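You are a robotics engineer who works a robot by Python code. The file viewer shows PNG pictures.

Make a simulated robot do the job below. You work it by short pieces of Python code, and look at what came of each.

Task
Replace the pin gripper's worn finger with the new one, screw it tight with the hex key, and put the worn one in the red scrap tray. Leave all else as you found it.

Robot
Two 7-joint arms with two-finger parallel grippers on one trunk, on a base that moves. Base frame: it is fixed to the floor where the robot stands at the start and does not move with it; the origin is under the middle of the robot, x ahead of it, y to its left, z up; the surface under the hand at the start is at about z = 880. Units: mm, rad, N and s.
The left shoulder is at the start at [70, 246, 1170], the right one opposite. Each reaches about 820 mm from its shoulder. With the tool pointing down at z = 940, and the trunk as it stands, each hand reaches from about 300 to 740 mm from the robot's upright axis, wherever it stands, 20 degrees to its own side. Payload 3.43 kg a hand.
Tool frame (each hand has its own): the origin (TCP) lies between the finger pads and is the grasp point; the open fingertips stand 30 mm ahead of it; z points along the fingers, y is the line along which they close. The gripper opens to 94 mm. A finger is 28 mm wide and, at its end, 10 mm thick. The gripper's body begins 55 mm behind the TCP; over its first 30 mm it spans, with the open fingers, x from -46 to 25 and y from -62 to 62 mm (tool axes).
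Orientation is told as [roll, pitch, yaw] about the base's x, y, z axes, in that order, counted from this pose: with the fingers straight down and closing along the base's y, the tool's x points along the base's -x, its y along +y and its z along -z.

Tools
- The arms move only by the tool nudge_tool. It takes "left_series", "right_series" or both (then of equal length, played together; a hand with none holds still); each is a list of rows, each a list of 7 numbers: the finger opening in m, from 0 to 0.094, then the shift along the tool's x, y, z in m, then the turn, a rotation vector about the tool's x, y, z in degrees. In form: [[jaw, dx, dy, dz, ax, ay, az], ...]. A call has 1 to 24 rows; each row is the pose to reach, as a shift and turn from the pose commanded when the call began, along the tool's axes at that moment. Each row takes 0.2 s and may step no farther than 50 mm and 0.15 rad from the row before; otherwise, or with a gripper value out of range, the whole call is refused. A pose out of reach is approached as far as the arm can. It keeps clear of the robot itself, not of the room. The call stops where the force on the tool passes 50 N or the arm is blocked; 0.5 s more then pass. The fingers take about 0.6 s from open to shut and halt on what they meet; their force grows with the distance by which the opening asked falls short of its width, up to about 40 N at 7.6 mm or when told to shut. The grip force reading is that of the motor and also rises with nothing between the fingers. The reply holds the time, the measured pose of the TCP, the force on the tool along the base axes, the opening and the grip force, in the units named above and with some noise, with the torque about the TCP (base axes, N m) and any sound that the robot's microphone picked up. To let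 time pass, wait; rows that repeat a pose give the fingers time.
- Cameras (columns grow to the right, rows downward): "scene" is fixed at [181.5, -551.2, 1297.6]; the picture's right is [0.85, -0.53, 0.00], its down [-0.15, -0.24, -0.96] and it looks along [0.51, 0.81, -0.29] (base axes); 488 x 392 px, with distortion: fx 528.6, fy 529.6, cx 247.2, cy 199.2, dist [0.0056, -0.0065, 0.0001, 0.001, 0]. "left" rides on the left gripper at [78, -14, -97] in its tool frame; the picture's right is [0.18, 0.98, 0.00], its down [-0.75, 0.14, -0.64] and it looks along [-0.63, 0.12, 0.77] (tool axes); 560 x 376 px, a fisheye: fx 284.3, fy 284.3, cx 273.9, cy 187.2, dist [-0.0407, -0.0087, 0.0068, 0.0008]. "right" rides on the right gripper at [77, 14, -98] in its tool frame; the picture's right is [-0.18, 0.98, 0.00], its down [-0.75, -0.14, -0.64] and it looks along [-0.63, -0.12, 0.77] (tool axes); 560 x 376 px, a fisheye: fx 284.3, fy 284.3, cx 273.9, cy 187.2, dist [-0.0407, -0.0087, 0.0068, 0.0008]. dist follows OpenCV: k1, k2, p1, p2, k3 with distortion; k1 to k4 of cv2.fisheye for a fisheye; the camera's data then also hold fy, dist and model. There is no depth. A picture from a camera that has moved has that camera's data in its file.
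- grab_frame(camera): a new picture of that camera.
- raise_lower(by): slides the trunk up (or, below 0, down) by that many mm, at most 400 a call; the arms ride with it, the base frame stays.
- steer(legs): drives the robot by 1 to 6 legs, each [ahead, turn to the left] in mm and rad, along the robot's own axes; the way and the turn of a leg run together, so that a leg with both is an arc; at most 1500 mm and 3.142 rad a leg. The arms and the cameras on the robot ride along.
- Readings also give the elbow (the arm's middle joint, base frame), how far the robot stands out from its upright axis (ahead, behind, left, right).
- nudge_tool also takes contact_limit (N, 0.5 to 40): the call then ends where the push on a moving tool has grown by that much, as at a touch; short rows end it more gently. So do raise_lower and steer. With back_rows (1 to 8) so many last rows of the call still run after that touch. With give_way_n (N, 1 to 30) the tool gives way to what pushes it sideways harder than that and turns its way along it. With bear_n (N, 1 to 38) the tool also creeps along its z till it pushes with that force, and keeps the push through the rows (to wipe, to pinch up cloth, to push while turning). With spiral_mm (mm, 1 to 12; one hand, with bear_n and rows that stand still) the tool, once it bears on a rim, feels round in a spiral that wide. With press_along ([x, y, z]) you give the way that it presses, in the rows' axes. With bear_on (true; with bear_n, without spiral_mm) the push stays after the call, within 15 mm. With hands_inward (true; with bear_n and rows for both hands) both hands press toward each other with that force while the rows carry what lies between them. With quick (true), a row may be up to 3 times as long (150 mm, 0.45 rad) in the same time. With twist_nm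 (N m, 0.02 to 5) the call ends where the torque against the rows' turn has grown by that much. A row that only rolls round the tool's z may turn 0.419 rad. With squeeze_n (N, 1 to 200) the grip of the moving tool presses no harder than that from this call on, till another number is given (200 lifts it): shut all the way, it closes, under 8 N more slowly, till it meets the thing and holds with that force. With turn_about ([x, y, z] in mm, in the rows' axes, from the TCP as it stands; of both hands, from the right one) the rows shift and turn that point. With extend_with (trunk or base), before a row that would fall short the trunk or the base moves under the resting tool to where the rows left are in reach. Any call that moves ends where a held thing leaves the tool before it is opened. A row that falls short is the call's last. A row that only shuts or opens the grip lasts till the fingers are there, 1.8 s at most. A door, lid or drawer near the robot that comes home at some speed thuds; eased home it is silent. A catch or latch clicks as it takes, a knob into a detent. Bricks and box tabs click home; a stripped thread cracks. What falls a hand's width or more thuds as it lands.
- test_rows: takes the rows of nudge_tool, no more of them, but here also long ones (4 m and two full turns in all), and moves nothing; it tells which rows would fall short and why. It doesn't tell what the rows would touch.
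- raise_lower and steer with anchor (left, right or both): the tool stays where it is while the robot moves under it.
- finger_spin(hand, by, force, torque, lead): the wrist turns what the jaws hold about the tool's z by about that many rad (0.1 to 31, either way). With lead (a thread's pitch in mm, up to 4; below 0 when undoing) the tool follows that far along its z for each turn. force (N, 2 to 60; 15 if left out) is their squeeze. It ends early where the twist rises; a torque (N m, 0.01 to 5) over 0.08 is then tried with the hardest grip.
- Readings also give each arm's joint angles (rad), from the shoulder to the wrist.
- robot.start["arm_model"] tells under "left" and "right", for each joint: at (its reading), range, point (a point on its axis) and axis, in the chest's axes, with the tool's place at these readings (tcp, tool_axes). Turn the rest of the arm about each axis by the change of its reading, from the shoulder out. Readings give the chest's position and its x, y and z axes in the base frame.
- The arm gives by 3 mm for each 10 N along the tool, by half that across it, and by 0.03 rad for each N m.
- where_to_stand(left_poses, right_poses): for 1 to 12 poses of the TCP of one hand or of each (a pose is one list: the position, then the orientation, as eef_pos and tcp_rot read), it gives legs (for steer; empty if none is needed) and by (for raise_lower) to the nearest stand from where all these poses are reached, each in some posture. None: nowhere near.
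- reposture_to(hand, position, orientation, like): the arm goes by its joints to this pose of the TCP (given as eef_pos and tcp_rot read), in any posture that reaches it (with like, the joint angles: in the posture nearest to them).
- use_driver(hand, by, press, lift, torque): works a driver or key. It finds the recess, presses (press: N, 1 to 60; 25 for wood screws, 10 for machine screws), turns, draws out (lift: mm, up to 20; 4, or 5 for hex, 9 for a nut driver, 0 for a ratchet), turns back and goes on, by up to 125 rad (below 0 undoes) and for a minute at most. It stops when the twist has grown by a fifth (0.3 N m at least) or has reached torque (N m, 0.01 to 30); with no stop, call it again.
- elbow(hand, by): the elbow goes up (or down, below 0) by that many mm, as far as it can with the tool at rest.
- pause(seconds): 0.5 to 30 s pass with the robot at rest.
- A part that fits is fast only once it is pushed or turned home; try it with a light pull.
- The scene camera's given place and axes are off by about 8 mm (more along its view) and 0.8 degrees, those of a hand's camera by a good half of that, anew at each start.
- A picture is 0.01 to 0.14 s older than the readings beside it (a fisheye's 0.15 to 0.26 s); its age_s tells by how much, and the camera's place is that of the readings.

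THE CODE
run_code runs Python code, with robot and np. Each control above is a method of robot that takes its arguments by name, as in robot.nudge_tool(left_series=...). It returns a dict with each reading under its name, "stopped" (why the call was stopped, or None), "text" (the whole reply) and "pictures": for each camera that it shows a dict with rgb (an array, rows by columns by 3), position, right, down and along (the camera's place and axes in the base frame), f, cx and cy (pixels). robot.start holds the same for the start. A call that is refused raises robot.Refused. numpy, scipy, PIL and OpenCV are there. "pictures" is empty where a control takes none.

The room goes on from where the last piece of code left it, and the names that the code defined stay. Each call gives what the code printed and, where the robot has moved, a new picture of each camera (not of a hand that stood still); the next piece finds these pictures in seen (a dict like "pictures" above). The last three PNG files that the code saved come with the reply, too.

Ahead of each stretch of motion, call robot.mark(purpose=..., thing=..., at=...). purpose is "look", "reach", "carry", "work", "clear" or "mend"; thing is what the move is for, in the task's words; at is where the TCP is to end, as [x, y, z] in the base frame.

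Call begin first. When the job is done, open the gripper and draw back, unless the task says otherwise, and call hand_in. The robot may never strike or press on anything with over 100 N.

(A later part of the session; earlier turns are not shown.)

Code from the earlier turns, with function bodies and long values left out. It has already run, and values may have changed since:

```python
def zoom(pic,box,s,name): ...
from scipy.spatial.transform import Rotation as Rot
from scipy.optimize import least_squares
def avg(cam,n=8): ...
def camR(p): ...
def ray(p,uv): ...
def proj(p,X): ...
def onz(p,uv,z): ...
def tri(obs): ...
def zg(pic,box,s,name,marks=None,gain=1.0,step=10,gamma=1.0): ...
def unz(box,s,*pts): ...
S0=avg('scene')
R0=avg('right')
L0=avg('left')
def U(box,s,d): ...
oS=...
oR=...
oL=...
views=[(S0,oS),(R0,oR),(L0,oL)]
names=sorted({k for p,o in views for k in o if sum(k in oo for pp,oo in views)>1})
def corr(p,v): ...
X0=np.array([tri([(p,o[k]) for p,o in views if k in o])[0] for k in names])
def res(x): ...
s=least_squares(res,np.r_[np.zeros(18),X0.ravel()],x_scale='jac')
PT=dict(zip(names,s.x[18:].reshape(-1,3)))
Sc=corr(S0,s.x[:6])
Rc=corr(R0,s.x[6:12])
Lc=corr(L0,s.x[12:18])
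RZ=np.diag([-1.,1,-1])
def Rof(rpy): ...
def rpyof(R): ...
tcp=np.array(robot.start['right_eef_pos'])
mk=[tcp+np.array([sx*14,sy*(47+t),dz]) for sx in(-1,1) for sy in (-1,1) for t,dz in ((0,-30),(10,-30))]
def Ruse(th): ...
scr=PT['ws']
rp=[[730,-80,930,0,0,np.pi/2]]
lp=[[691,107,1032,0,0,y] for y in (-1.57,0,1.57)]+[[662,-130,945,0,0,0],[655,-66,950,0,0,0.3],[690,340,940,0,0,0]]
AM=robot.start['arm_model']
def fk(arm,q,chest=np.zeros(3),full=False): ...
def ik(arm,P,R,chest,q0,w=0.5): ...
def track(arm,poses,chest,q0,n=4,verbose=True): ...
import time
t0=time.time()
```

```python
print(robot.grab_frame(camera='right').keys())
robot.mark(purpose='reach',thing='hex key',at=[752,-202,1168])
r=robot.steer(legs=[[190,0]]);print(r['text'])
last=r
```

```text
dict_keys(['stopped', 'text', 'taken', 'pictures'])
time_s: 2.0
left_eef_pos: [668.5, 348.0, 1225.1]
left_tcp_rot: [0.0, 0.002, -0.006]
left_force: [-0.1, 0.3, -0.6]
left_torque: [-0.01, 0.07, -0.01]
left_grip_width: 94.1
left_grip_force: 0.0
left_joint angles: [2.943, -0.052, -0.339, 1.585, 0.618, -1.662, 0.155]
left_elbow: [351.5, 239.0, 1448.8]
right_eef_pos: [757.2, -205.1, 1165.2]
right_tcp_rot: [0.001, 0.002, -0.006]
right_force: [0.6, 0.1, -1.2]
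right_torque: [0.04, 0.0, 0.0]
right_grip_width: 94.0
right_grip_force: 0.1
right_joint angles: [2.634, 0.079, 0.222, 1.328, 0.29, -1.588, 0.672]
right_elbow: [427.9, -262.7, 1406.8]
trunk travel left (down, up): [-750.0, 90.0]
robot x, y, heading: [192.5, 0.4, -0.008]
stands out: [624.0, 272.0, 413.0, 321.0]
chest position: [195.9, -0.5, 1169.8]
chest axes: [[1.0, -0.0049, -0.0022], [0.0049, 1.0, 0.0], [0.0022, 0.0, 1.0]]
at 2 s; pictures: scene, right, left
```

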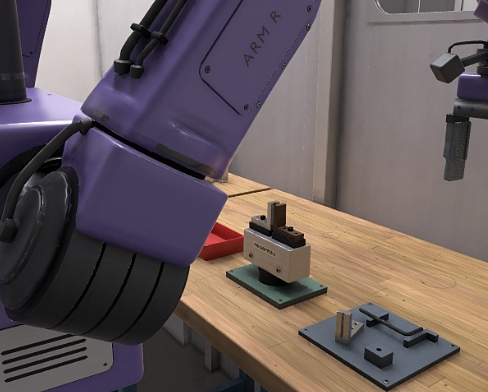

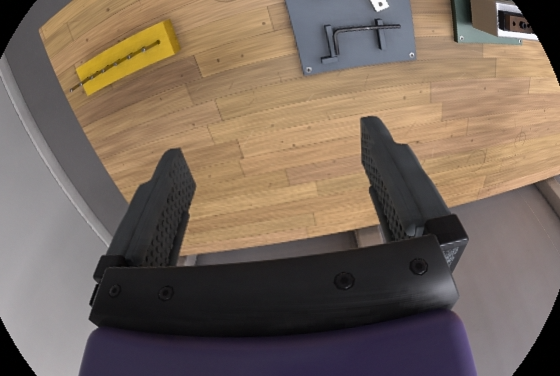

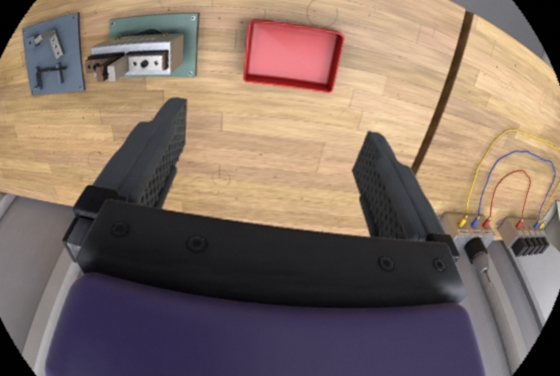

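```python
R1=avg('right');L1=avg('left')
zg(R1,(280,0,425,85),9,'a.png',gamma=0.7)
zg(L1,(15,5,205,105),7,'b.png',gamma=0.8)
zg(R1,(445,0,545,55),12,'c.png',gamma=0.7)
for i in range(4):
    p=robot.grab_frame(camera='right')['pictures']['right'];print(p['position'],np.round(p['along']*1000,1))
```

```text
[ 680.2 -188.8 1265.4] [ 628.8 -122.6 -767.9]
[ 680.2 -188.8 1265.4] [ 628.8 -122.6 -767.9]
[ 680.2 -188.8 1265.4] [ 628.8 -122.6 -767.9]
[ 680.2 -188.8 1265.4] [ 628.8 -122.6 -767.9]
at 2 s; pictures: a.png, b.png, c.png
```

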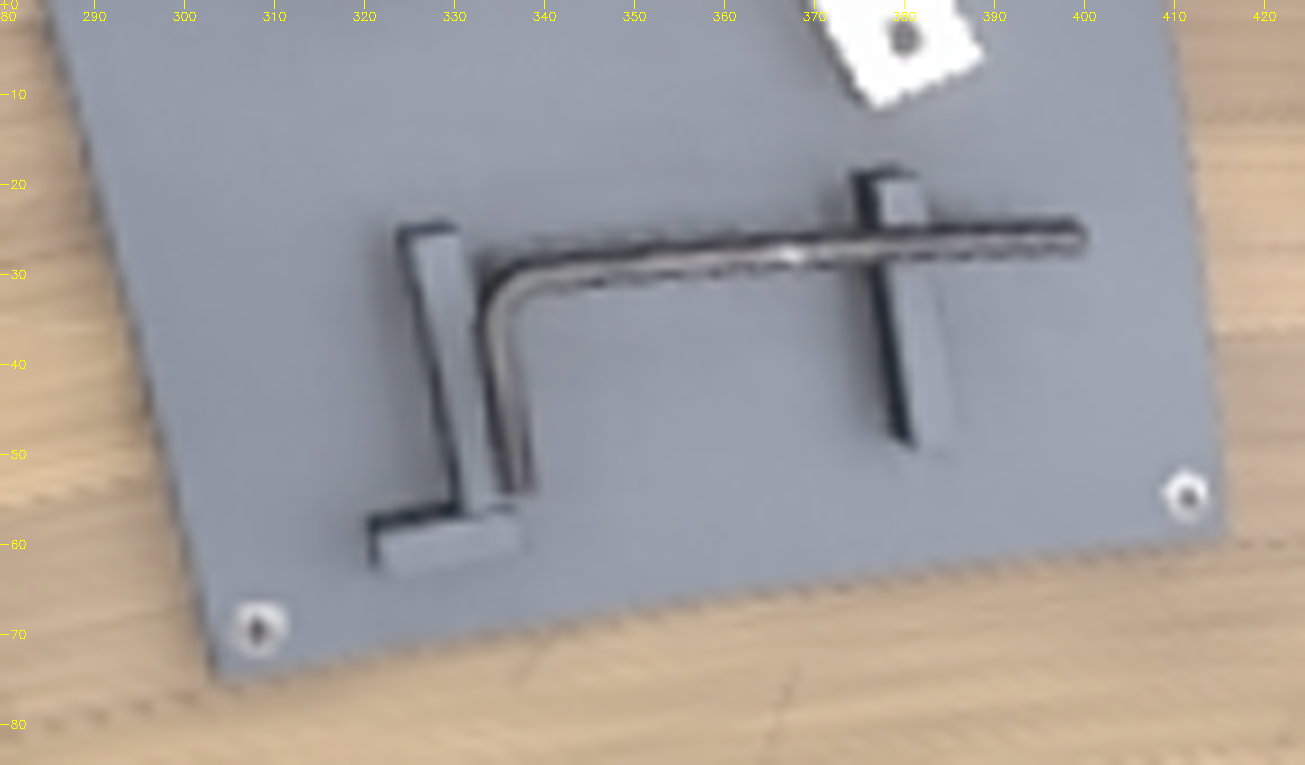

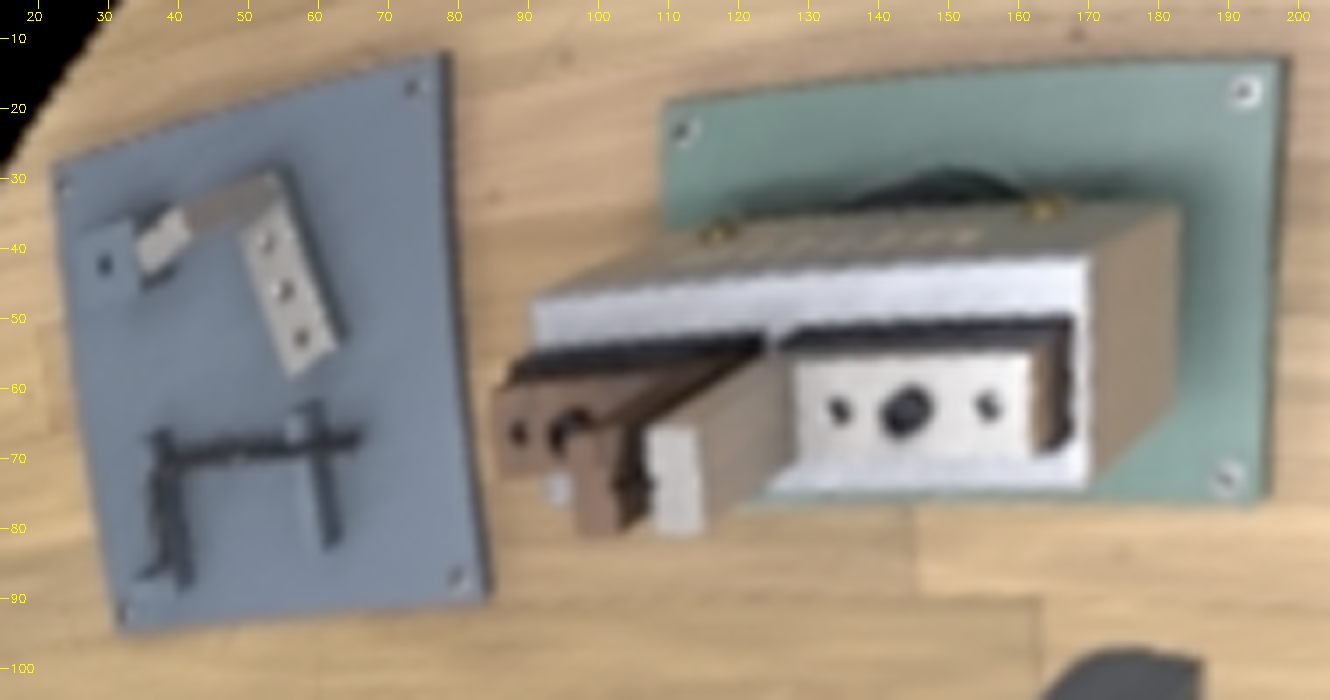

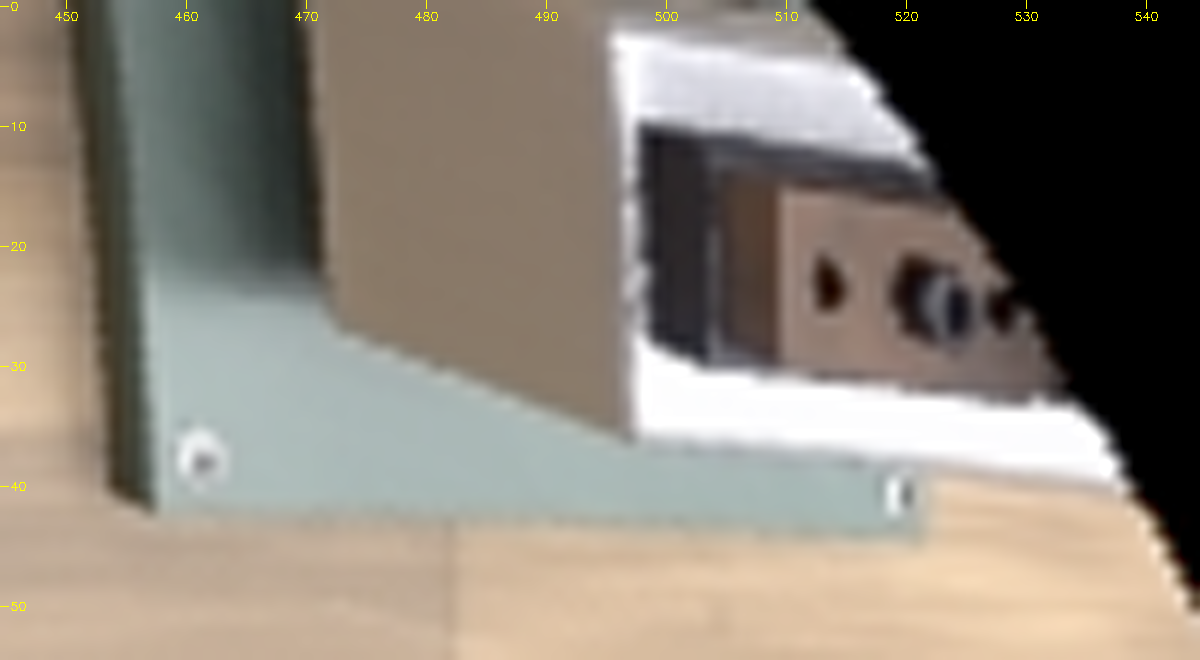

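```python
oR1={**U((280,0),9,dict(K3=(259,627),K2=(1186,495),nf3=(905,38),ktip=(1083,237),kshort=(520,496),r1a=(878,178),r3a=(378,528))),
     **U((445,0),12,dict(G3=(202,457),G2=(899,494),w3=(828,285),ws=(950,308)))}
oL1=U((15,5),7,dict(K1=(412,87),K2=(457,577),K4=(64,186),hole=(105,264),nf1=(267,243),nf2=(285,290),nf3=(302,338),ktip=(362,436),G4=(683,131),G1=(1243,92),G2=(1227,479),gs=(901,413),g1=(840,411),g3=(989,407),w3=(519,433)))
VIEWS=[('scene',S0,oS),('right',R0,oR),('left',L0,oL),('right',R1,oR1),('left',L1,oL1)]
CI={'scene':0,'right':1,'left':2}
def bundle(VIEWS,extra=None,verbose=True,sp=0.35):
    names=sorted({k for c,p,o in VIEWS for k in o if sum(k in oo for cc,pp,oo in VIEWS)>1})
    X0=np.array([tri([(p,o[k]) for c,p,o in VIEWS if k in o])[0] for k in names]);nv=len(VIEWS)
    idx=[[j for j,k in enumerate(names) if k in o] for c,p,o in VIEWS]
    uv=[np.array([o[names[j]] for j in ii]) for ii,(c,p,o) in zip(idx,VIEWS)]
    def cams(x): return [corr(p,x[6*CI[c]:6*CI[c]+6]+x[18+6*i:24+6*i]) for i,(c,p,o) in enumerate(VIEWS)]
    def res(x,det=False):
        X=x[18+6*nv:].reshape(-1,3);r=[]
        for i,q in enumerate(cams(x)):
            e=proj(q,X[idx[i]])-uv[i]
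            if det: print(i,VIEWS[i][0],'rms %.2f'%np.sqrt((e**2).mean()),[(names[j],np.round(ee,1)) for j,ee in zip(idx[i],e) if np.hypot(*ee)>0.8])
            r+=list(e.ravel()/sp)
            v=x[18+6*i:24+6*i];k=0.01 if VIEWS[i][0]=='scene' else 1
            r+=list(v[:3]/(0.4*k))+list(v[3:]/(0.0015*k))
        for i in range(3):
            v=x[6*i:6*i+6];r+=list(v[:3]/(5 if i==0 else 2.7))+list(v[3:]/(0.008 if i==0 else 0.005))
        D=dict(zip(names,X))
        for grp in (['K1','K2','K3','K4'],['G1','G2','G3','G4'],['nf1','nf2','nf3'],['w1','w3']):
            g=[k for k in grp if k in D]
            for k in g[1:]: r.append((D[k][2]-D[g[0]][2])/0.15)
        if extra: r+=list(extra(D))
        return np.array(r)
    s=least_squares(res,np.r_[np.zeros(18+6*nv),X0.ravel()],x_scale='jac',loss='soft_l1',f_scale=2)
    D=dict(zip(names,s.x[18+6*nv:].reshape(-1,3)))
    if verbose:
        print(s.cost,'\n',s.x[:18].reshape(3,6)*[1,1,1,57,57,57]);res(s.x,True)
        for k in D: print(k,D[k])
    return D,cams(s.x),{c:s.x[6*i:6*i+6] for c,i in CI.items()}
PT,CV,CAL=bundle(VIEWS)
Sc,Rc,Lc,R1c,L1c=CV
print('bend',tri([(Sc,unz((290,290),8,(945,355))[0]),(Rc,unz((290,70),8,(442,682))[0]),(R1c,unz((280,0),9,(507,293))[0])]))
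print('rest2 near top corner',tri([(Sc,unz((290,290),8,(946,418))[0]),(Rc,unz((290,70),8,(380,648))[0]),(R1c,unz((280,0),9,(415,238))[0])]))
print('rest1 near top corner',tri([(Sc,unz((290,290),8,(640,251))[0]),(R1c,unz((280,0),9,(878,180))[0])]))
print('rest3 corner',tri([(Sc,unz((290,290),8,(1172,378))[0]),(R1c,unz((280,0),9,(378,528))[0]),(Rc,unz((290,70),8,(337,839))[0])]))
print('upright top',tri([(Sc,unz((215,190),8,(567,111))[0]),(CV[1],unz((435,75),9,(808,873))[0]),(L1c,unz((15,5),7,(579,535))[0])]))
```

```text
26.983657920691712 
 [[  4.51   0.83 -23.79   0.12   0.48  -0.21]
 [ -1.5   -2.74   1.28   0.33  -0.05  -0.05]
 [  4.93   3.81   0.06  -0.09  -0.03  -0.44]]
0 scene rms 0.10 []
1 right rms 0.13 []
2 left rms 0.21 []
3 right rms 0.12 []
4 left rms 0.23 [('ktip', array([-0.2,  1. ]))]
G1 [646.48 219.67 887.35]
G2 [740.83 224.78 887.34]
G3 [749.25  80.32 887.35]
G4 [654.65  74.78 887.35]
K1 [634.89 -18.65 883.76]
K2 [779.45 -10.23 883.75]
K3 [ 789.01 -164.99  883.76]
K4 [ 644.31 -173.72  883.73]
bl [669.83 189.82 924.47]
br [674.05 107.91 925.17]
gs [695.37 188.86 996.34]
hole [ 669.28 -134.89  901.  ]
kshort [ 769.5  -125.09  897.65]
ktip [733.17 -32.05 896.69]
nf1 [672.78 -68.88 892.59]
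nf2 [687.33 -62.53 892.59]
nf3 [702.01 -56.53 892.59]
w1 [699.7  127.47 991.35]
w3 [701.38  95.91 991.35]
ws [700.61 111.69 996.16]
bend (array([ 738.54, -123.19,  895.96]), [array([-1.5,  0.4]), array([-0.3,  1.1]), array([-0.5,  0.2])])
rest2 near top corner (array([ 729.25, -134.22,  892.33]), [array([-0.2,  0. ]), array([-0. ,  0.1]), array([-0.1,  0.1])])
rest1 near top corner (array([724.57, -63.69, 893.27]), [array([-0., -0.]), array([-0.,  0.])])
rest3 corner (array([ 774.16, -146.26,  892.55]), [array([-0.9, -0.2]), array([-0.3,  0.6]), array([-0.3, -0.1])])
upright top (array([ 708.04,  137.84, 1032.1 ]), [array([-0.4, -0.2]), array([-0.4,  0.2]), array([0., 0.])])
at 2 s; pictures: none, as the robot has not moved
```

```python
from math import comb
def pose(arm,r=None):
    r=r or last
    return np.array(r[arm+'_eef_pos'],float),Rof(r[arm+'_tcp_rot'])
def torow(P0,R0_,P,R,jaw):
    return [float(jaw)/1000]+list(map(float,R0_.T@(np.array(P)-P0)/1000))+list(map(float,np.degrees(Rot.from_matrix(R0_.T@R).as_rotvec())))
def bez(C,t):
    n=len(C)-1;return sum(comb(n,i)*t**i*(1-t)**(n-i)*np.array(C[i],float) for i in range(n+1))
def ease(u,a=0.25):
    v=1/(1-a)
    return v*u*u/(2*a) if u<a else (1-v*(1-u)**2/(2*a) if u>1-a else v*(u-a/2))
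def path(arm,P,R=None,jaw=None,via=(),rot=(0,1),jw=(0,1),v=40,w=0.13,n=None,start=None,jaw0=None,a=0.25):
    P0,R0_=start or pose(arm)
    if R is None: R=R0_
    j0=JAW[arm] if jaw0 is None else jaw0
    if jaw is None: jaw=j0
    C=[P0]+list(via)+[P];rv=Rot.from_matrix(R@R0_.T).as_rotvec()
    def at(u):
        t=ease(u,a);s=np.clip((t-rot[0])/(rot[1]-rot[0]),0,1);sj=np.clip((t-jw[0])/(jw[1]-jw[0]),0,1)
        return bez(C,t),Rot.from_rotvec(rv*s).as_matrix()@R0_,j0+(jaw-j0)*sj
    for N in ([n] if n else range(2,60)):
        ps=[at(k/N) for k in range(N+1)]
        if n or all(np.linalg.norm(b[0]-a_[0])<=v and Rot.from_matrix(b[1]@a_[1].T).magnitude()<=w for a_,b in zip(ps,ps[1:])): break
    return ps[1:]
def rows(arm,ps,start=None):
    P0,R0_=start or pose(arm)
    return [torow(P0,R0_,*p) for p in ps]
JAW={'left':94,'right':94}
def show(r,arms):
    print('t',r['time_s'],'stopped:',r['stopped'])
    for a in arms:
        print(a,r[a+'_eef_pos'],r[a+'_tcp_rot'],'F',r[a+'_force'],'T',r[a+'_torque'],'w',r[a+'_grip_width'],'gf',r[a+'_grip_force'],'q',r[a+'_joint angles'])
    known=('time_s','left_','right_','trunk travel','robot x','stands out','chest ')
    for l in r['text'].split('\n'):
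        if not l.startswith(known) or 'mean' in l: print('  >',l)
def run(left=None,right=None,**kw):
    global last
    a={}
    if left is not None: a['left_series']=left;JAW['left']=left[-1][0]*1000
    if right is not None: a['right_series']=right;JAW['right']=right[-1][0]*1000
    last=robot.nudge_tool(**a,**kw)
    show(last,[k[:-7] for k in a]);return last
ky=np.arctan2(5.3,91)
Rpick=Rof([0,0,np.pi/2+ky])
seq=[([736,-70,985],Rpick,20),([734,-40,916],Rpick,20),([734,-40,1000],Rpick,20)]
scr=PT['ws']
for th in (90,120,60):
    R=Ruse(np.radians(th)); seq.append((scr-R@np.array([85,-30,21]),R,20))
for k in (4,5,6):
    print(robot.test_rows(right_series=rows('right',seq[:k]))['text'])
_=track('right',[s[:2] for s in seq],np.array(last['chest position']),last['right_joint angles'])
```

```text
every row is in reach
right hand would fall short: row 5 (row 5: the arm is stretched; short by 16.0 mm and 0.192 rad; no clear posture reaches the last pose from here; it does with the base 100.0 mm ahead and 0.0 to the left; it does with the tool turned by [0.0, 0.0, -0.524] rad about the base axes; with extend_with the robot looks for a place from which the rows are in reach)
right hand would fall short: row 5, 6 (row 5: the arm is stretched; short by 16.0 mm and 0.192 rad; another posture of the arm reaches the last pose; with extend_with the robot looks for a place from which the rows are in reach)
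   [736 -70 985] [ 2.25  0.1   0.63  1.48 -0.32 -1.19 -0.56] err 0.0 max 0.0 elbow [ 507. -258. 1333.]
   [734 -40 916] [ 2.1  -0.01  0.61  1.4  -0.39 -1.06 -0.54] err 0.0 max 0.0 elbow [ 528. -226. 1294.]
   [ 734  -40 1000] [ 2.25  0.04  0.67  1.42 -0.27 -1.24 -0.51] err 0.0 max 0.0 elbow [ 506. -239. 1334.]
   [ 786.   91. 1026.] [ 1.53  0.3   1.17  1.13  0.78 -0.97 -0.27] err 0.0 max 0.0 elbow [ 550. -305. 1148.]
   [ 785.  136. 1026.] [ 1.37 -0.23  1.33  0.19  0.77 -1.96  0.41] err 34.3 max 34.3 elbow [ 534. -152. 1107.]
   [ 764.   51. 1026.] [ 1.47  0.62  1.29  1.74  1.87 -0.39 -1.8 ] err 0.0 max 0.0 elbow [ 516. -392. 1135.]
at 2 s; pictures: scene
```

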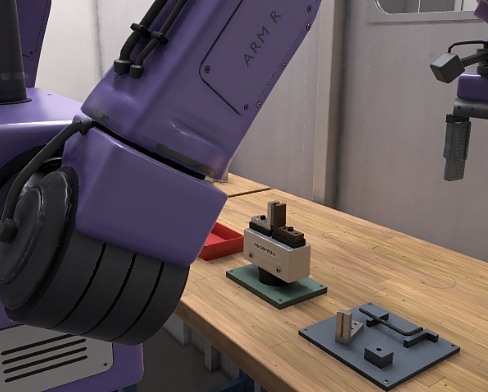

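```python
chest=np.array(last['chest position'])
def ikz(arm,P,R,q0,ez):
    rg=np.array(AM[arm]['range'])
    def f(q):
        p,r,pts=fk(arm,q,chest,True)
        return np.r_[(p-P),300*Rot.from_matrix(r@R.T).as_rotvec(),0.3*(q-q0),0.01*(pts[3][2]-ez)]
    s=least_squares(f,np.clip(q0,rg[:,0]+.06,rg[:,1]-.06),bounds=(rg[:,0]+.05,rg[:,1]-.05),max_nfev=40)
    return s.x,np.linalg.norm(s.fun[:6]),fk(arm,s.x,chest,True)[2][3]
for tip in ([85,-30,21],[44,-30,21],[70,-30,62]):
  for ez in (1080,1250):
    print(tip,ez)
    q=np.array([1.53,0.3,1.17,1.13,0.78,-0.97,-0.27])
    for th in (130,120,110,100,90,75,60,45,30,15,0):
        R=Ruse(np.radians(th));q,e,el=ikz('right',scr-R@np.array(tip),R,q,ez);print('  ',th,q,'%.1f'%e,np.round(el))
```

```text
[85, -30, 21] 1080
   130 [ 1.35 -0.26  1.57  0.19  0.57 -2.1   0.51] 61.2 [ 531. -144. 1110.]
   120 [ 1.35 -0.23  1.53  0.19  0.57 -1.96  0.42] 34.3 [ 534. -152. 1107.]
   110 [ 1.34 -0.2   1.5   0.19  0.57 -1.82  0.35] 5.4 [ 535. -160. 1104.]
   100 [ 1.32 -0.23  1.6   0.08  0.47 -1.76  0.3 ] 24.5 [ 532. -151. 1102.]
   90 [ 1.29 -0.22  1.82  0.08  0.24 -1.64  0.23] 56.7 [ 534. -157. 1100.]
   75 [ 1.25 -0.2   2.01  0.08  0.06 -1.46  0.1 ] 107.2 [ 534. -163. 1093.]
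   60 [ 1.19 -0.2   2.14  0.08  0.   -1.26 -0.11] 158.3 [ 530. -164. 1081.]
   45 [ 1.08 -0.26  2.34  0.08  0.05 -1.05 -0.51] 206.0 [ 518. -152. 1060.]
   30 [ 0.86  0.61  1.79  2.05  2.81 -0.95 -2.95] 10.7 [ 462. -390. 1009.]
   15 [ 0.69  0.46  1.86  2.07  2.81 -1.37 -2.95] 13.3 [ 445. -349.  965.]
   0 [ 0.57  0.25  1.9   2.03  2.81 -1.74 -2.95] 1.3 [ 430. -290.  933.]
[85, -30, 21] 1250
   130 [ 1.35 -0.26  1.57  0.19  0.57 -2.1   0.51] 61.2 [ 531. -144. 1110.]
   120 [ 1.35 -0.23  1.53  0.19  0.57 -1.96  0.42] 34.3 [ 534. -152. 1107.]
   110 [ 1.34 -0.2   1.5   0.19  0.57 -1.82  0.35] 5.4 [ 535. -160. 1104.]
   100 [ 1.29 -0.25  2.28  0.08 -0.21 -1.78  0.34] 24.5 [ 535. -155. 1111.]
   90 [ 1.26 -0.23  2.46  0.08 -0.4  -1.66  0.26] 56.7 [ 537. -162. 1108.]
   75 [ 1.23 -0.21  2.42  0.08 -0.35 -1.47  0.12] 107.2 [ 536. -167. 1098.]
   60 [ 1.18 -0.21  2.4   0.08 -0.26 -1.26 -0.09] 158.3 [ 532. -166. 1083.]
   45 [ 1.08 -0.26  2.48  0.08 -0.09 -1.05 -0.5 ] 206.0 [ 519. -154. 1061.]
   30 [ 0.86  0.61  1.79  2.05  2.81 -0.95 -2.95] 10.7 [ 462. -390. 1009.]
   15 [ 0.69  0.46  1.86  2.07  2.81 -1.37 -2.95] 13.3 [ 445. -349.  965.]
   0 [ 0.57  0.25  1.9   2.03  2.81 -1.74 -2.95] 1.3 [ 430. -290.  933.]
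[44, -30, 21] 1080
   130 [ 1.34 -0.24  1.52  0.19  0.68 -2.21  0.56] 29.0 [ 532. -149. 1107.]
   120 [ 1.34 -0.22  1.49  0.19  0.65 -2.05  0.46] 1.0 [ 534. -155. 1103.]
   110 [ 1.31 -0.26  1.63  0.08  0.51 -1.98  0.41] 27.5 [ 530. -145. 1102.]
   100 [ 1.29 -0.24  1.84  0.08  0.26 -1.84  0.33] 57.8 [ 531. -150. 1100.]
   90 [ 1.26 -0.23  1.98  0.08  0.1  -1.7   0.24] 88.9 [ 531. -153. 1097.]
   75 [ 1.22 -0.23  2.08  0.08  0.01 -1.48  0.08] 136.0 [ 529. -154. 1088.]
   60 [ 1.15 -0.26  2.18  0.08 -0.01 -1.25 -0.18] 181.3 [ 522. -149. 1073.]
   45 [ 1.03 -0.35  2.33  0.08  0.18 -1.01 -0.7 ] 219.1 [ 503. -127. 1051.]
   30 [ 0.33  0.26  2.25  2.05 -0.69  0.8  -0.96] 0.1 [ 376. -299.  905.]
   15 [ 0.74  0.33  1.81  2.02 -1.09  1.48 -0.68] 0.0 [ 463. -313.  966.]
   0 [ 1.06  0.17  1.52  1.9  -1.27  2.16 -0.79] 0.1 [ 519. -267. 1028.]
[44, -30, 21] 1250
   130 [ 1.34 -0.24  1.51  0.19  0.69 -2.21  0.56] 29.0 [ 532. -149. 1107.]
   120 [ 1.34 -0.22  1.48  0.19  0.67 -2.05  0.46] 1.0 [ 534. -155. 1103.]
   110 [ 1.28 -0.27  2.27  0.08 -0.13 -2.    0.44] 27.5 [ 533. -149. 1111.]
   100 [ 1.26 -0.26  2.46  0.08 -0.35 -1.86  0.36] 57.8 [ 535. -155. 1108.]
   90 [ 1.24 -0.25  2.45  0.08 -0.37 -1.72  0.26] 88.9 [ 534. -158. 1103.]
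   75 [ 1.2  -0.24  2.4   0.08 -0.31 -1.49  0.09] 136.0 [ 531. -158. 1091.]
   60 [ 1.14 -0.27  2.39  0.08 -0.22 -1.25 -0.17] 181.3 [ 524. -151. 1075.]
   45 [ 1.03 -0.35  2.33  0.08  0.18 -1.01 -0.7 ] 219.1 [ 503. -127. 1051.]
   30 [ 0.32  0.25  2.26  2.05 -0.68  0.79 -0.98] 0.2 [ 372. -296.  904.]
   15 [ 0.6   0.29  1.92  2.02 -1.11  1.38 -0.75] 0.2 [ 436. -302.  940.]
   0 [ 1.14  0.17  1.47  1.9  -1.23  2.21 -0.76] 0.4 [ 528. -265. 1046.]
[70, -30, 62] 1080
   130 [ 1.37 -0.2   1.45  0.19  0.75 -2.2   0.55] 61.6 [ 538. -162. 1110.]
   120 [ 1.36 -0.16  1.4   0.19  0.75 -2.06  0.47] 29.6 [ 539. -171. 1107.]
   110 [ 1.34 -0.19  1.31  0.08  0.85 -2.01  0.43] 3.7 [ 535. -163. 1099.]
   100 [ 1.31 -0.17  1.61  0.08  0.52 -1.89  0.36] 39.5 [ 537. -169. 1099.]
   90 [ 1.28 -0.15  1.9   0.08  0.22 -1.78  0.29] 76.5 [ 538. -175. 1098.]
   75 [ 1.23 -0.14  2.07  0.08  0.06 -1.6   0.15] 133.4 [ 537. -181. 1088.]
   60 [ 1.15 -0.15  2.19  0.08  0.02 -1.41 -0.07] 189.9 [ 531. -179. 1071.]
   45 [ 1.02 -0.23  2.39  0.08  0.08 -1.21 -0.51] 240.2 [ 513. -161. 1043.]
   30 [ 0.8   0.67  1.77  2.19  2.81 -1.05 -2.95] 9.2 [ 446. -404. 1004.]
   15 [ 0.64  0.46  1.81  2.18  2.81 -1.49 -2.95] 9.6 [ 434. -349.  956.]
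   0 [ 0.55  0.21  1.81  2.07  2.81 -1.88 -2.91] 0.0 [ 423. -278.  927.]
[70, -30, 62] 1250
   130 [ 1.37 -0.19  1.45  0.19  0.75 -2.2   0.55] 61.6 [ 538. -162. 1110.]
   120 [ 1.36 -0.16  1.41  0.19  0.75 -2.06  0.47] 29.6 [ 539. -171. 1107.]
   110 [ 1.5  -0.07  0.79  0.45  1.3  -1.83  0.2 ] 0.1 [ 551. -207. 1130.]
   100 [ 1.79  0.01  0.45  0.98  1.66 -1.6  -0.19] 0.0 [ 554. -236. 1208.]
   90 [ 1.94  0.06  0.39  1.29  1.81 -1.44 -0.46] 0.0 [ 546. -252. 1249.]
   75 [ 1.97  0.33  0.6   1.64  1.78 -1.02 -0.93] 0.0 [ 532. -326. 1256.]
   60 [ 1.97  0.47  0.68  1.91  2.21 -0.9  -1.5 ] 0.0 [ 520. -362. 1252.]
   45 [ 1.88  0.54  0.8   2.11  2.74 -1.07 -1.98] 0.0 [ 519. -377. 1230.]
   30 [ 0.8   0.67  1.77  2.19  2.81 -1.05 -2.95] 9.2 [ 446. -404. 1004.]
   15 [ 0.64  0.46  1.81  2.18  2.81 -1.49 -2.95] 9.6 [ 434. -349.  956.]
   0 [ 0.55  0.21  1.81  2.07  2.81 -1.88 -2.91] 0.0 [ 423. -278.  927.]
at 2 s; pictures: none, as the robot has not moved
```

```python
def Ruse(th,pitch=0):
    z=np.array([np.cos(th)*np.cos(pitch),np.sin(th)*np.cos(pitch),-np.sin(pitch)]);x=np.array([-np.sin(th),np.cos(th),0]);return np.array([x,np.cross(z,x),z]).T
for pitch,tip in ((0,[85,-30,21]),(30,[85,-26,40]),(30,[44,-26,40])):
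  for ez in (1250,):
    print(pitch,tip,ez)
    for ths in ((90,100,110,120,135),(90,75,60,45,30,15,0,-15)):
      q=np.array([1.94,0.06,0.39,1.29,1.81,-1.44,-0.46])
      for th in ths:
        R=Ruse(np.radians(th),np.radians(pitch));q,e,el=ikz('right',scr-R@np.array(tip),R,q,ez);print('  ',th,q,'%.1f'%e,np.round(el))
```

```text
0 [85, -30, 21] 1250
   90 [ 1.9  -0.11  0.31  1.13  1.97 -1.48 -0.39] 0.0 [ 546. -206. 1236.]
   100 [ 1.77 -0.24  0.14  0.81  2.08 -1.73 -0.09] 0.0 [ 546. -173. 1196.]
   110 [ 1.43 -0.27  0.38  0.19  1.74 -1.89  0.3 ] 5.4 [ 536. -160. 1104.]
   120 [ 1.44 -0.28  0.52  0.19  1.63 -2.01  0.37] 34.3 [ 534. -152. 1107.]
   135 [ 1.44 -0.32  0.64  0.19  1.57 -2.21  0.5 ] 73.8 [ 530. -140. 1111.]
   90 [ 1.9  -0.11  0.31  1.13  1.97 -1.48 -0.39] 0.0 [ 546. -206. 1236.]
   75 [ 1.96  0.14  0.53  1.48  1.93 -1.09 -0.85] 0.0 [ 542. -272. 1257.]
   60 [ 1.95  0.32  0.68  1.74  2.24 -0.91 -1.4 ] 0.0 [ 534. -321. 1253.]
   45 [ 1.94  0.38  0.74  1.94  2.76 -1.06 -1.82] 0.0 [ 531. -334. 1250.]
   30 [ 0.86  0.61  1.79  2.05  2.81 -0.95 -2.95] 10.7 [ 462. -390. 1009.]
   15 [ 0.69  0.46  1.86  2.07  2.81 -1.37 -2.95] 13.3 [ 445. -349.  965.]
   0 [ 0.57  0.25  1.9   2.03  2.81 -1.74 -2.95] 1.3 [ 430. -290.  933.]
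   -15 [ 0.54  0.05  1.87  1.88  2.81 -2.11 -2.8 ] 0.0 [ 423. -232.  925.]
30 [85, -26, 40] 1250
   90 [ 2.04  0.05  0.63  1.2   0.9  -0.92  0.  ] 0.0 [ 535. -244. 1280.]
   100 [ 1.93 -0.05  0.62  0.94  0.9  -1.21  0.12] 0.0 [ 544. -215. 1249.]
   110 [ 1.77 -0.21  0.53  0.54  1.05 -1.58  0.28] 0.0 [ 545. -171. 1201.]
   120 [ 1.58 -0.3   0.84  0.19  0.8  -1.88  0.46] 18.4 [ 536. -139. 1154.]
   135 [ 1.6  -0.35  0.8   0.19  0.91 -2.06  0.45] 54.0 [ 531. -127. 1156.]
   90 [ 2.04  0.05  0.63  1.2   0.9  -0.92  0.  ] 0.0 [ 535. -244. 1280.]
   75 [ 2.07  0.27  0.79  1.51  0.6  -0.43 -0.  ] 0.0 [ 526. -304. 1287.]
   60 [ 2.09  0.4   0.86  1.76  0.64  0.02 -0.21] 0.0 [ 515. -339. 1289.]
   45 [ 1.95  0.54  1.07  1.95  0.47  0.55 -0.32] 0.0 [ 515. -372. 1253.]
   30 [ 1.93  0.51  1.13  2.07  0.28  1.   -0.21] 0.0 [ 520. -363. 1251.]
   15 [ 1.91  0.39  1.18  2.11  0.18  1.44 -0.18] 0.0 [ 532. -333. 1251.]
   0 [ 1.89  0.23  1.23  2.07  0.12  1.86 -0.18] 0.0 [ 542. -286. 1251.]
   -15 [ 1.89  0.05  1.26  1.95  0.1   2.22 -0.2 ] 0.0 [ 545. -233. 1252.]
30 [44, -26, 40] 1250
   90 [ 2.14  0.1   0.63  1.43  0.95 -0.79 -0.13] 0.0 [ 523. -259. 1306.]
   100 [ 1.95  0.16  0.85  1.24  0.55 -0.98  0.13] 0.0 [ 542. -270. 1258.]
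   110 [ 1.9   0.02  0.77  1.    0.72 -1.3   0.15] 0.0 [ 546. -231. 1245.]
   120 [ 1.83 -0.18  0.6   0.68  1.02 -1.67  0.22] 0.0 [ 545. -180. 1218.]
   135 [ 1.56 -0.31  1.08  0.19  0.68 -2.17  0.52] 21.5 [ 533. -132. 1154.]
   90 [ 2.14  0.1   0.63  1.43  0.95 -0.79 -0.13] 0.0 [ 523. -259. 1306.]
   75 [ 2.06  0.35  0.87  1.68  0.41 -0.27  0.06] 0.0 [ 522. -324. 1285.]
   60 [ 1.98  0.47  1.03  1.87  0.79  0.24 -0.55] 0.0 [ 520. -355. 1262.]
   45 [ 1.92  0.48  1.13  2.    0.4   0.68 -0.29] 0.0 [ 523. -357. 1250.]
   30 [ 1.91  0.39  1.17  2.06  0.25  1.11 -0.2 ] 0.0 [ 532. -333. 1251.]
   15 [ 1.89  0.26  1.22  2.04  0.19  1.51 -0.17] 0.0 [ 541. -293. 1251.]
   0 [ 1.89  0.09  1.25  1.94  0.16  1.87 -0.17] 0.0 [ 545. -245. 1251.]
   -15 [ 1.89 -0.08  1.26  1.78  0.17  2.16 -0.19] 0.0 [ 540. -196. 1251.]
at 2 s; pictures: none, as the robot has not moved
```

```python
def Rkey(ky,tilt):
    d=np.array([-np.sin(ky),np.cos(ky),0]);s=np.array([np.cos(ky),np.sin(ky),0])
    z=np.sin(tilt)*s-np.cos(tilt)*np.array([0,0,1.]);x=-d
    return np.array([x,np.cross(z,x),z]).T
Rpick=Rkey(ky,np.radians(30))
P=np.array([708,-48,962.])
ps=path('right',P,Rpick,jaw=14,via=[[720,-70,1060]])
print(len(ps),robot.test_rows(right_series=rows('right',ps))['text'])
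robot.mark(purpose='reach',thing='hex key',at=[723,-39,917])
run(right=rows('right',ps))
R2=avg('right');S2=avg('scene')
zg(R2,(150,0,400,200),5,'a.png',gamma=0.7)
zg(S2,(290,230,470,392),6,'b.png',gamma=0.7)
```

```text
18 every row is in reach
t 6.8 stopped: None
right [705.0, -48.0, 962.5] [-0.528, 0.0, 1.629] F [-0.5, -0.7, -0.9] T [-0.02, 0.0, 0.01] w 14.3 gf 0.0 q [2.515, -0.12, 0.513, 1.957, -1.309, -0.452, 0.225]
  > right joints allow a turn about the tool's z of: [0.873, -3.316]
at 7 s; pictures: scene, right, a.png, b.png
```

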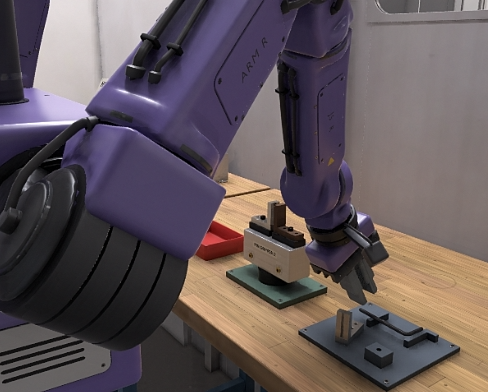

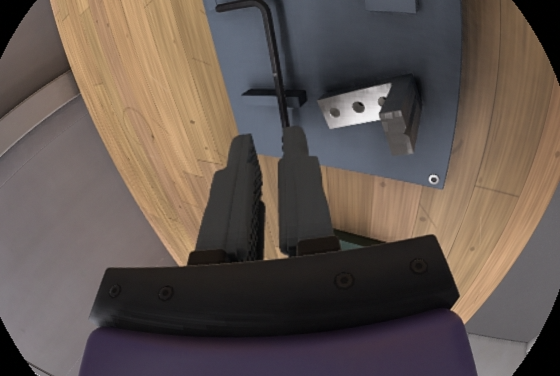

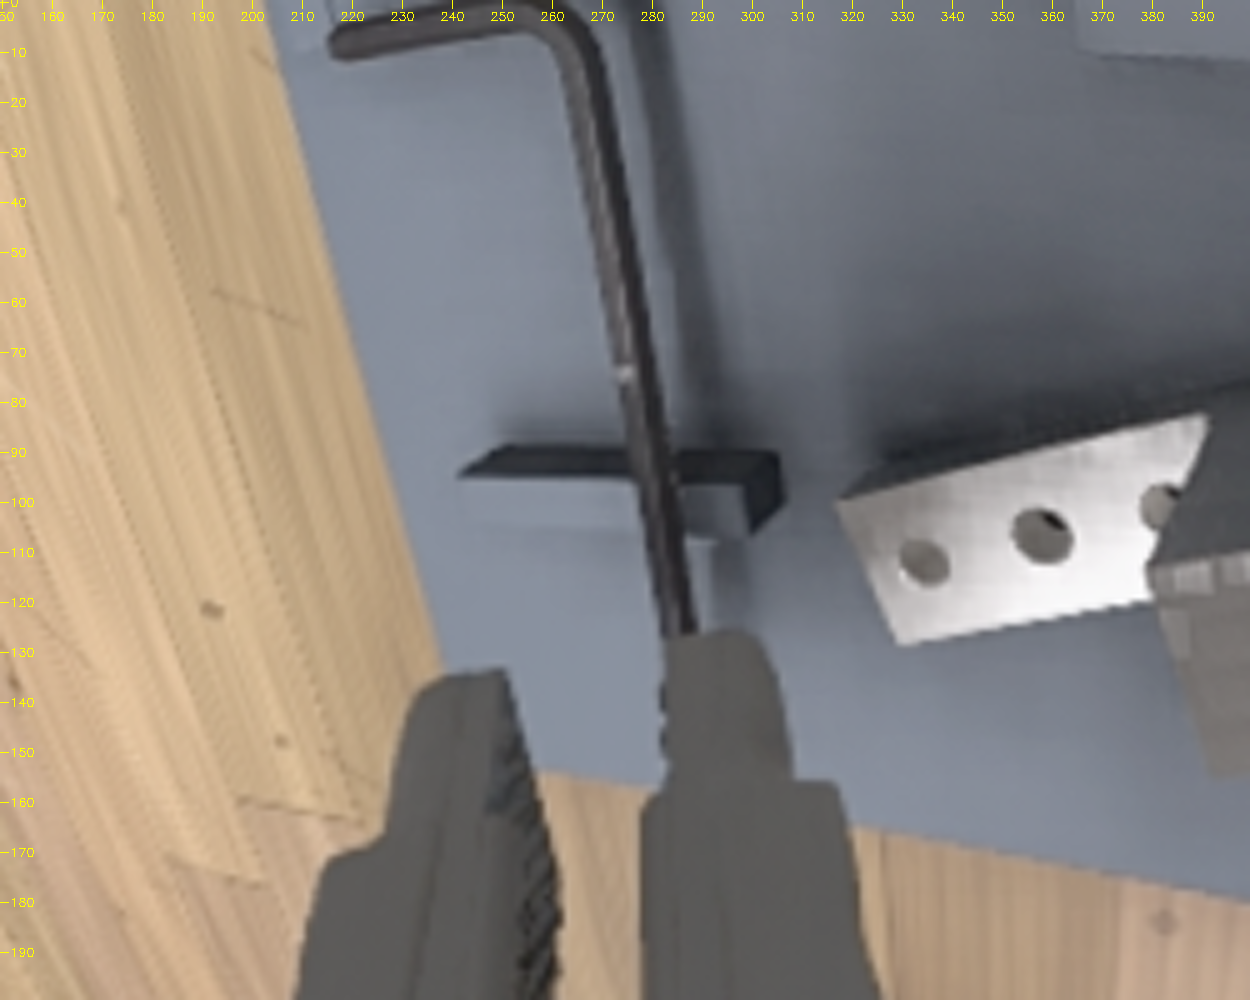

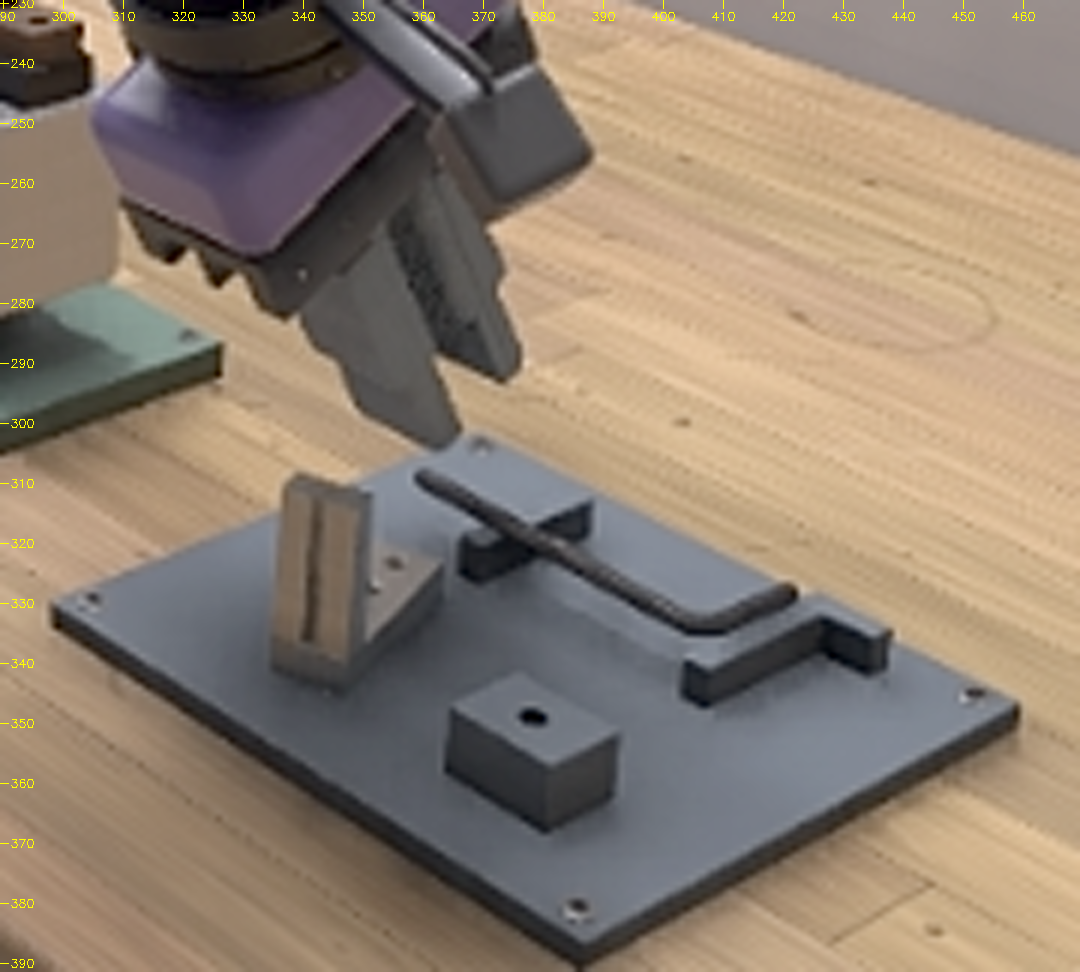

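```python
zg(R2,(200,0,330,160),7,'a.png',gamma=0.6)
zg(R2,(310,60,460,200),7,'b.png',gamma=0.7)
Pm,Rm=pose('right');print(Rm.T@(R2['position']-Pm))
print(onz(corr(R2,CAL['right']),unz((150,0),5,(924,562),(1043,535)),892.6))
```

```text
[ 76.4   13.78 -96.95]
[[704.89 -50.5  892.6 ]
 [689.96 -56.77 892.6 ]]
at 7 s; pictures: a.png, b.png
```

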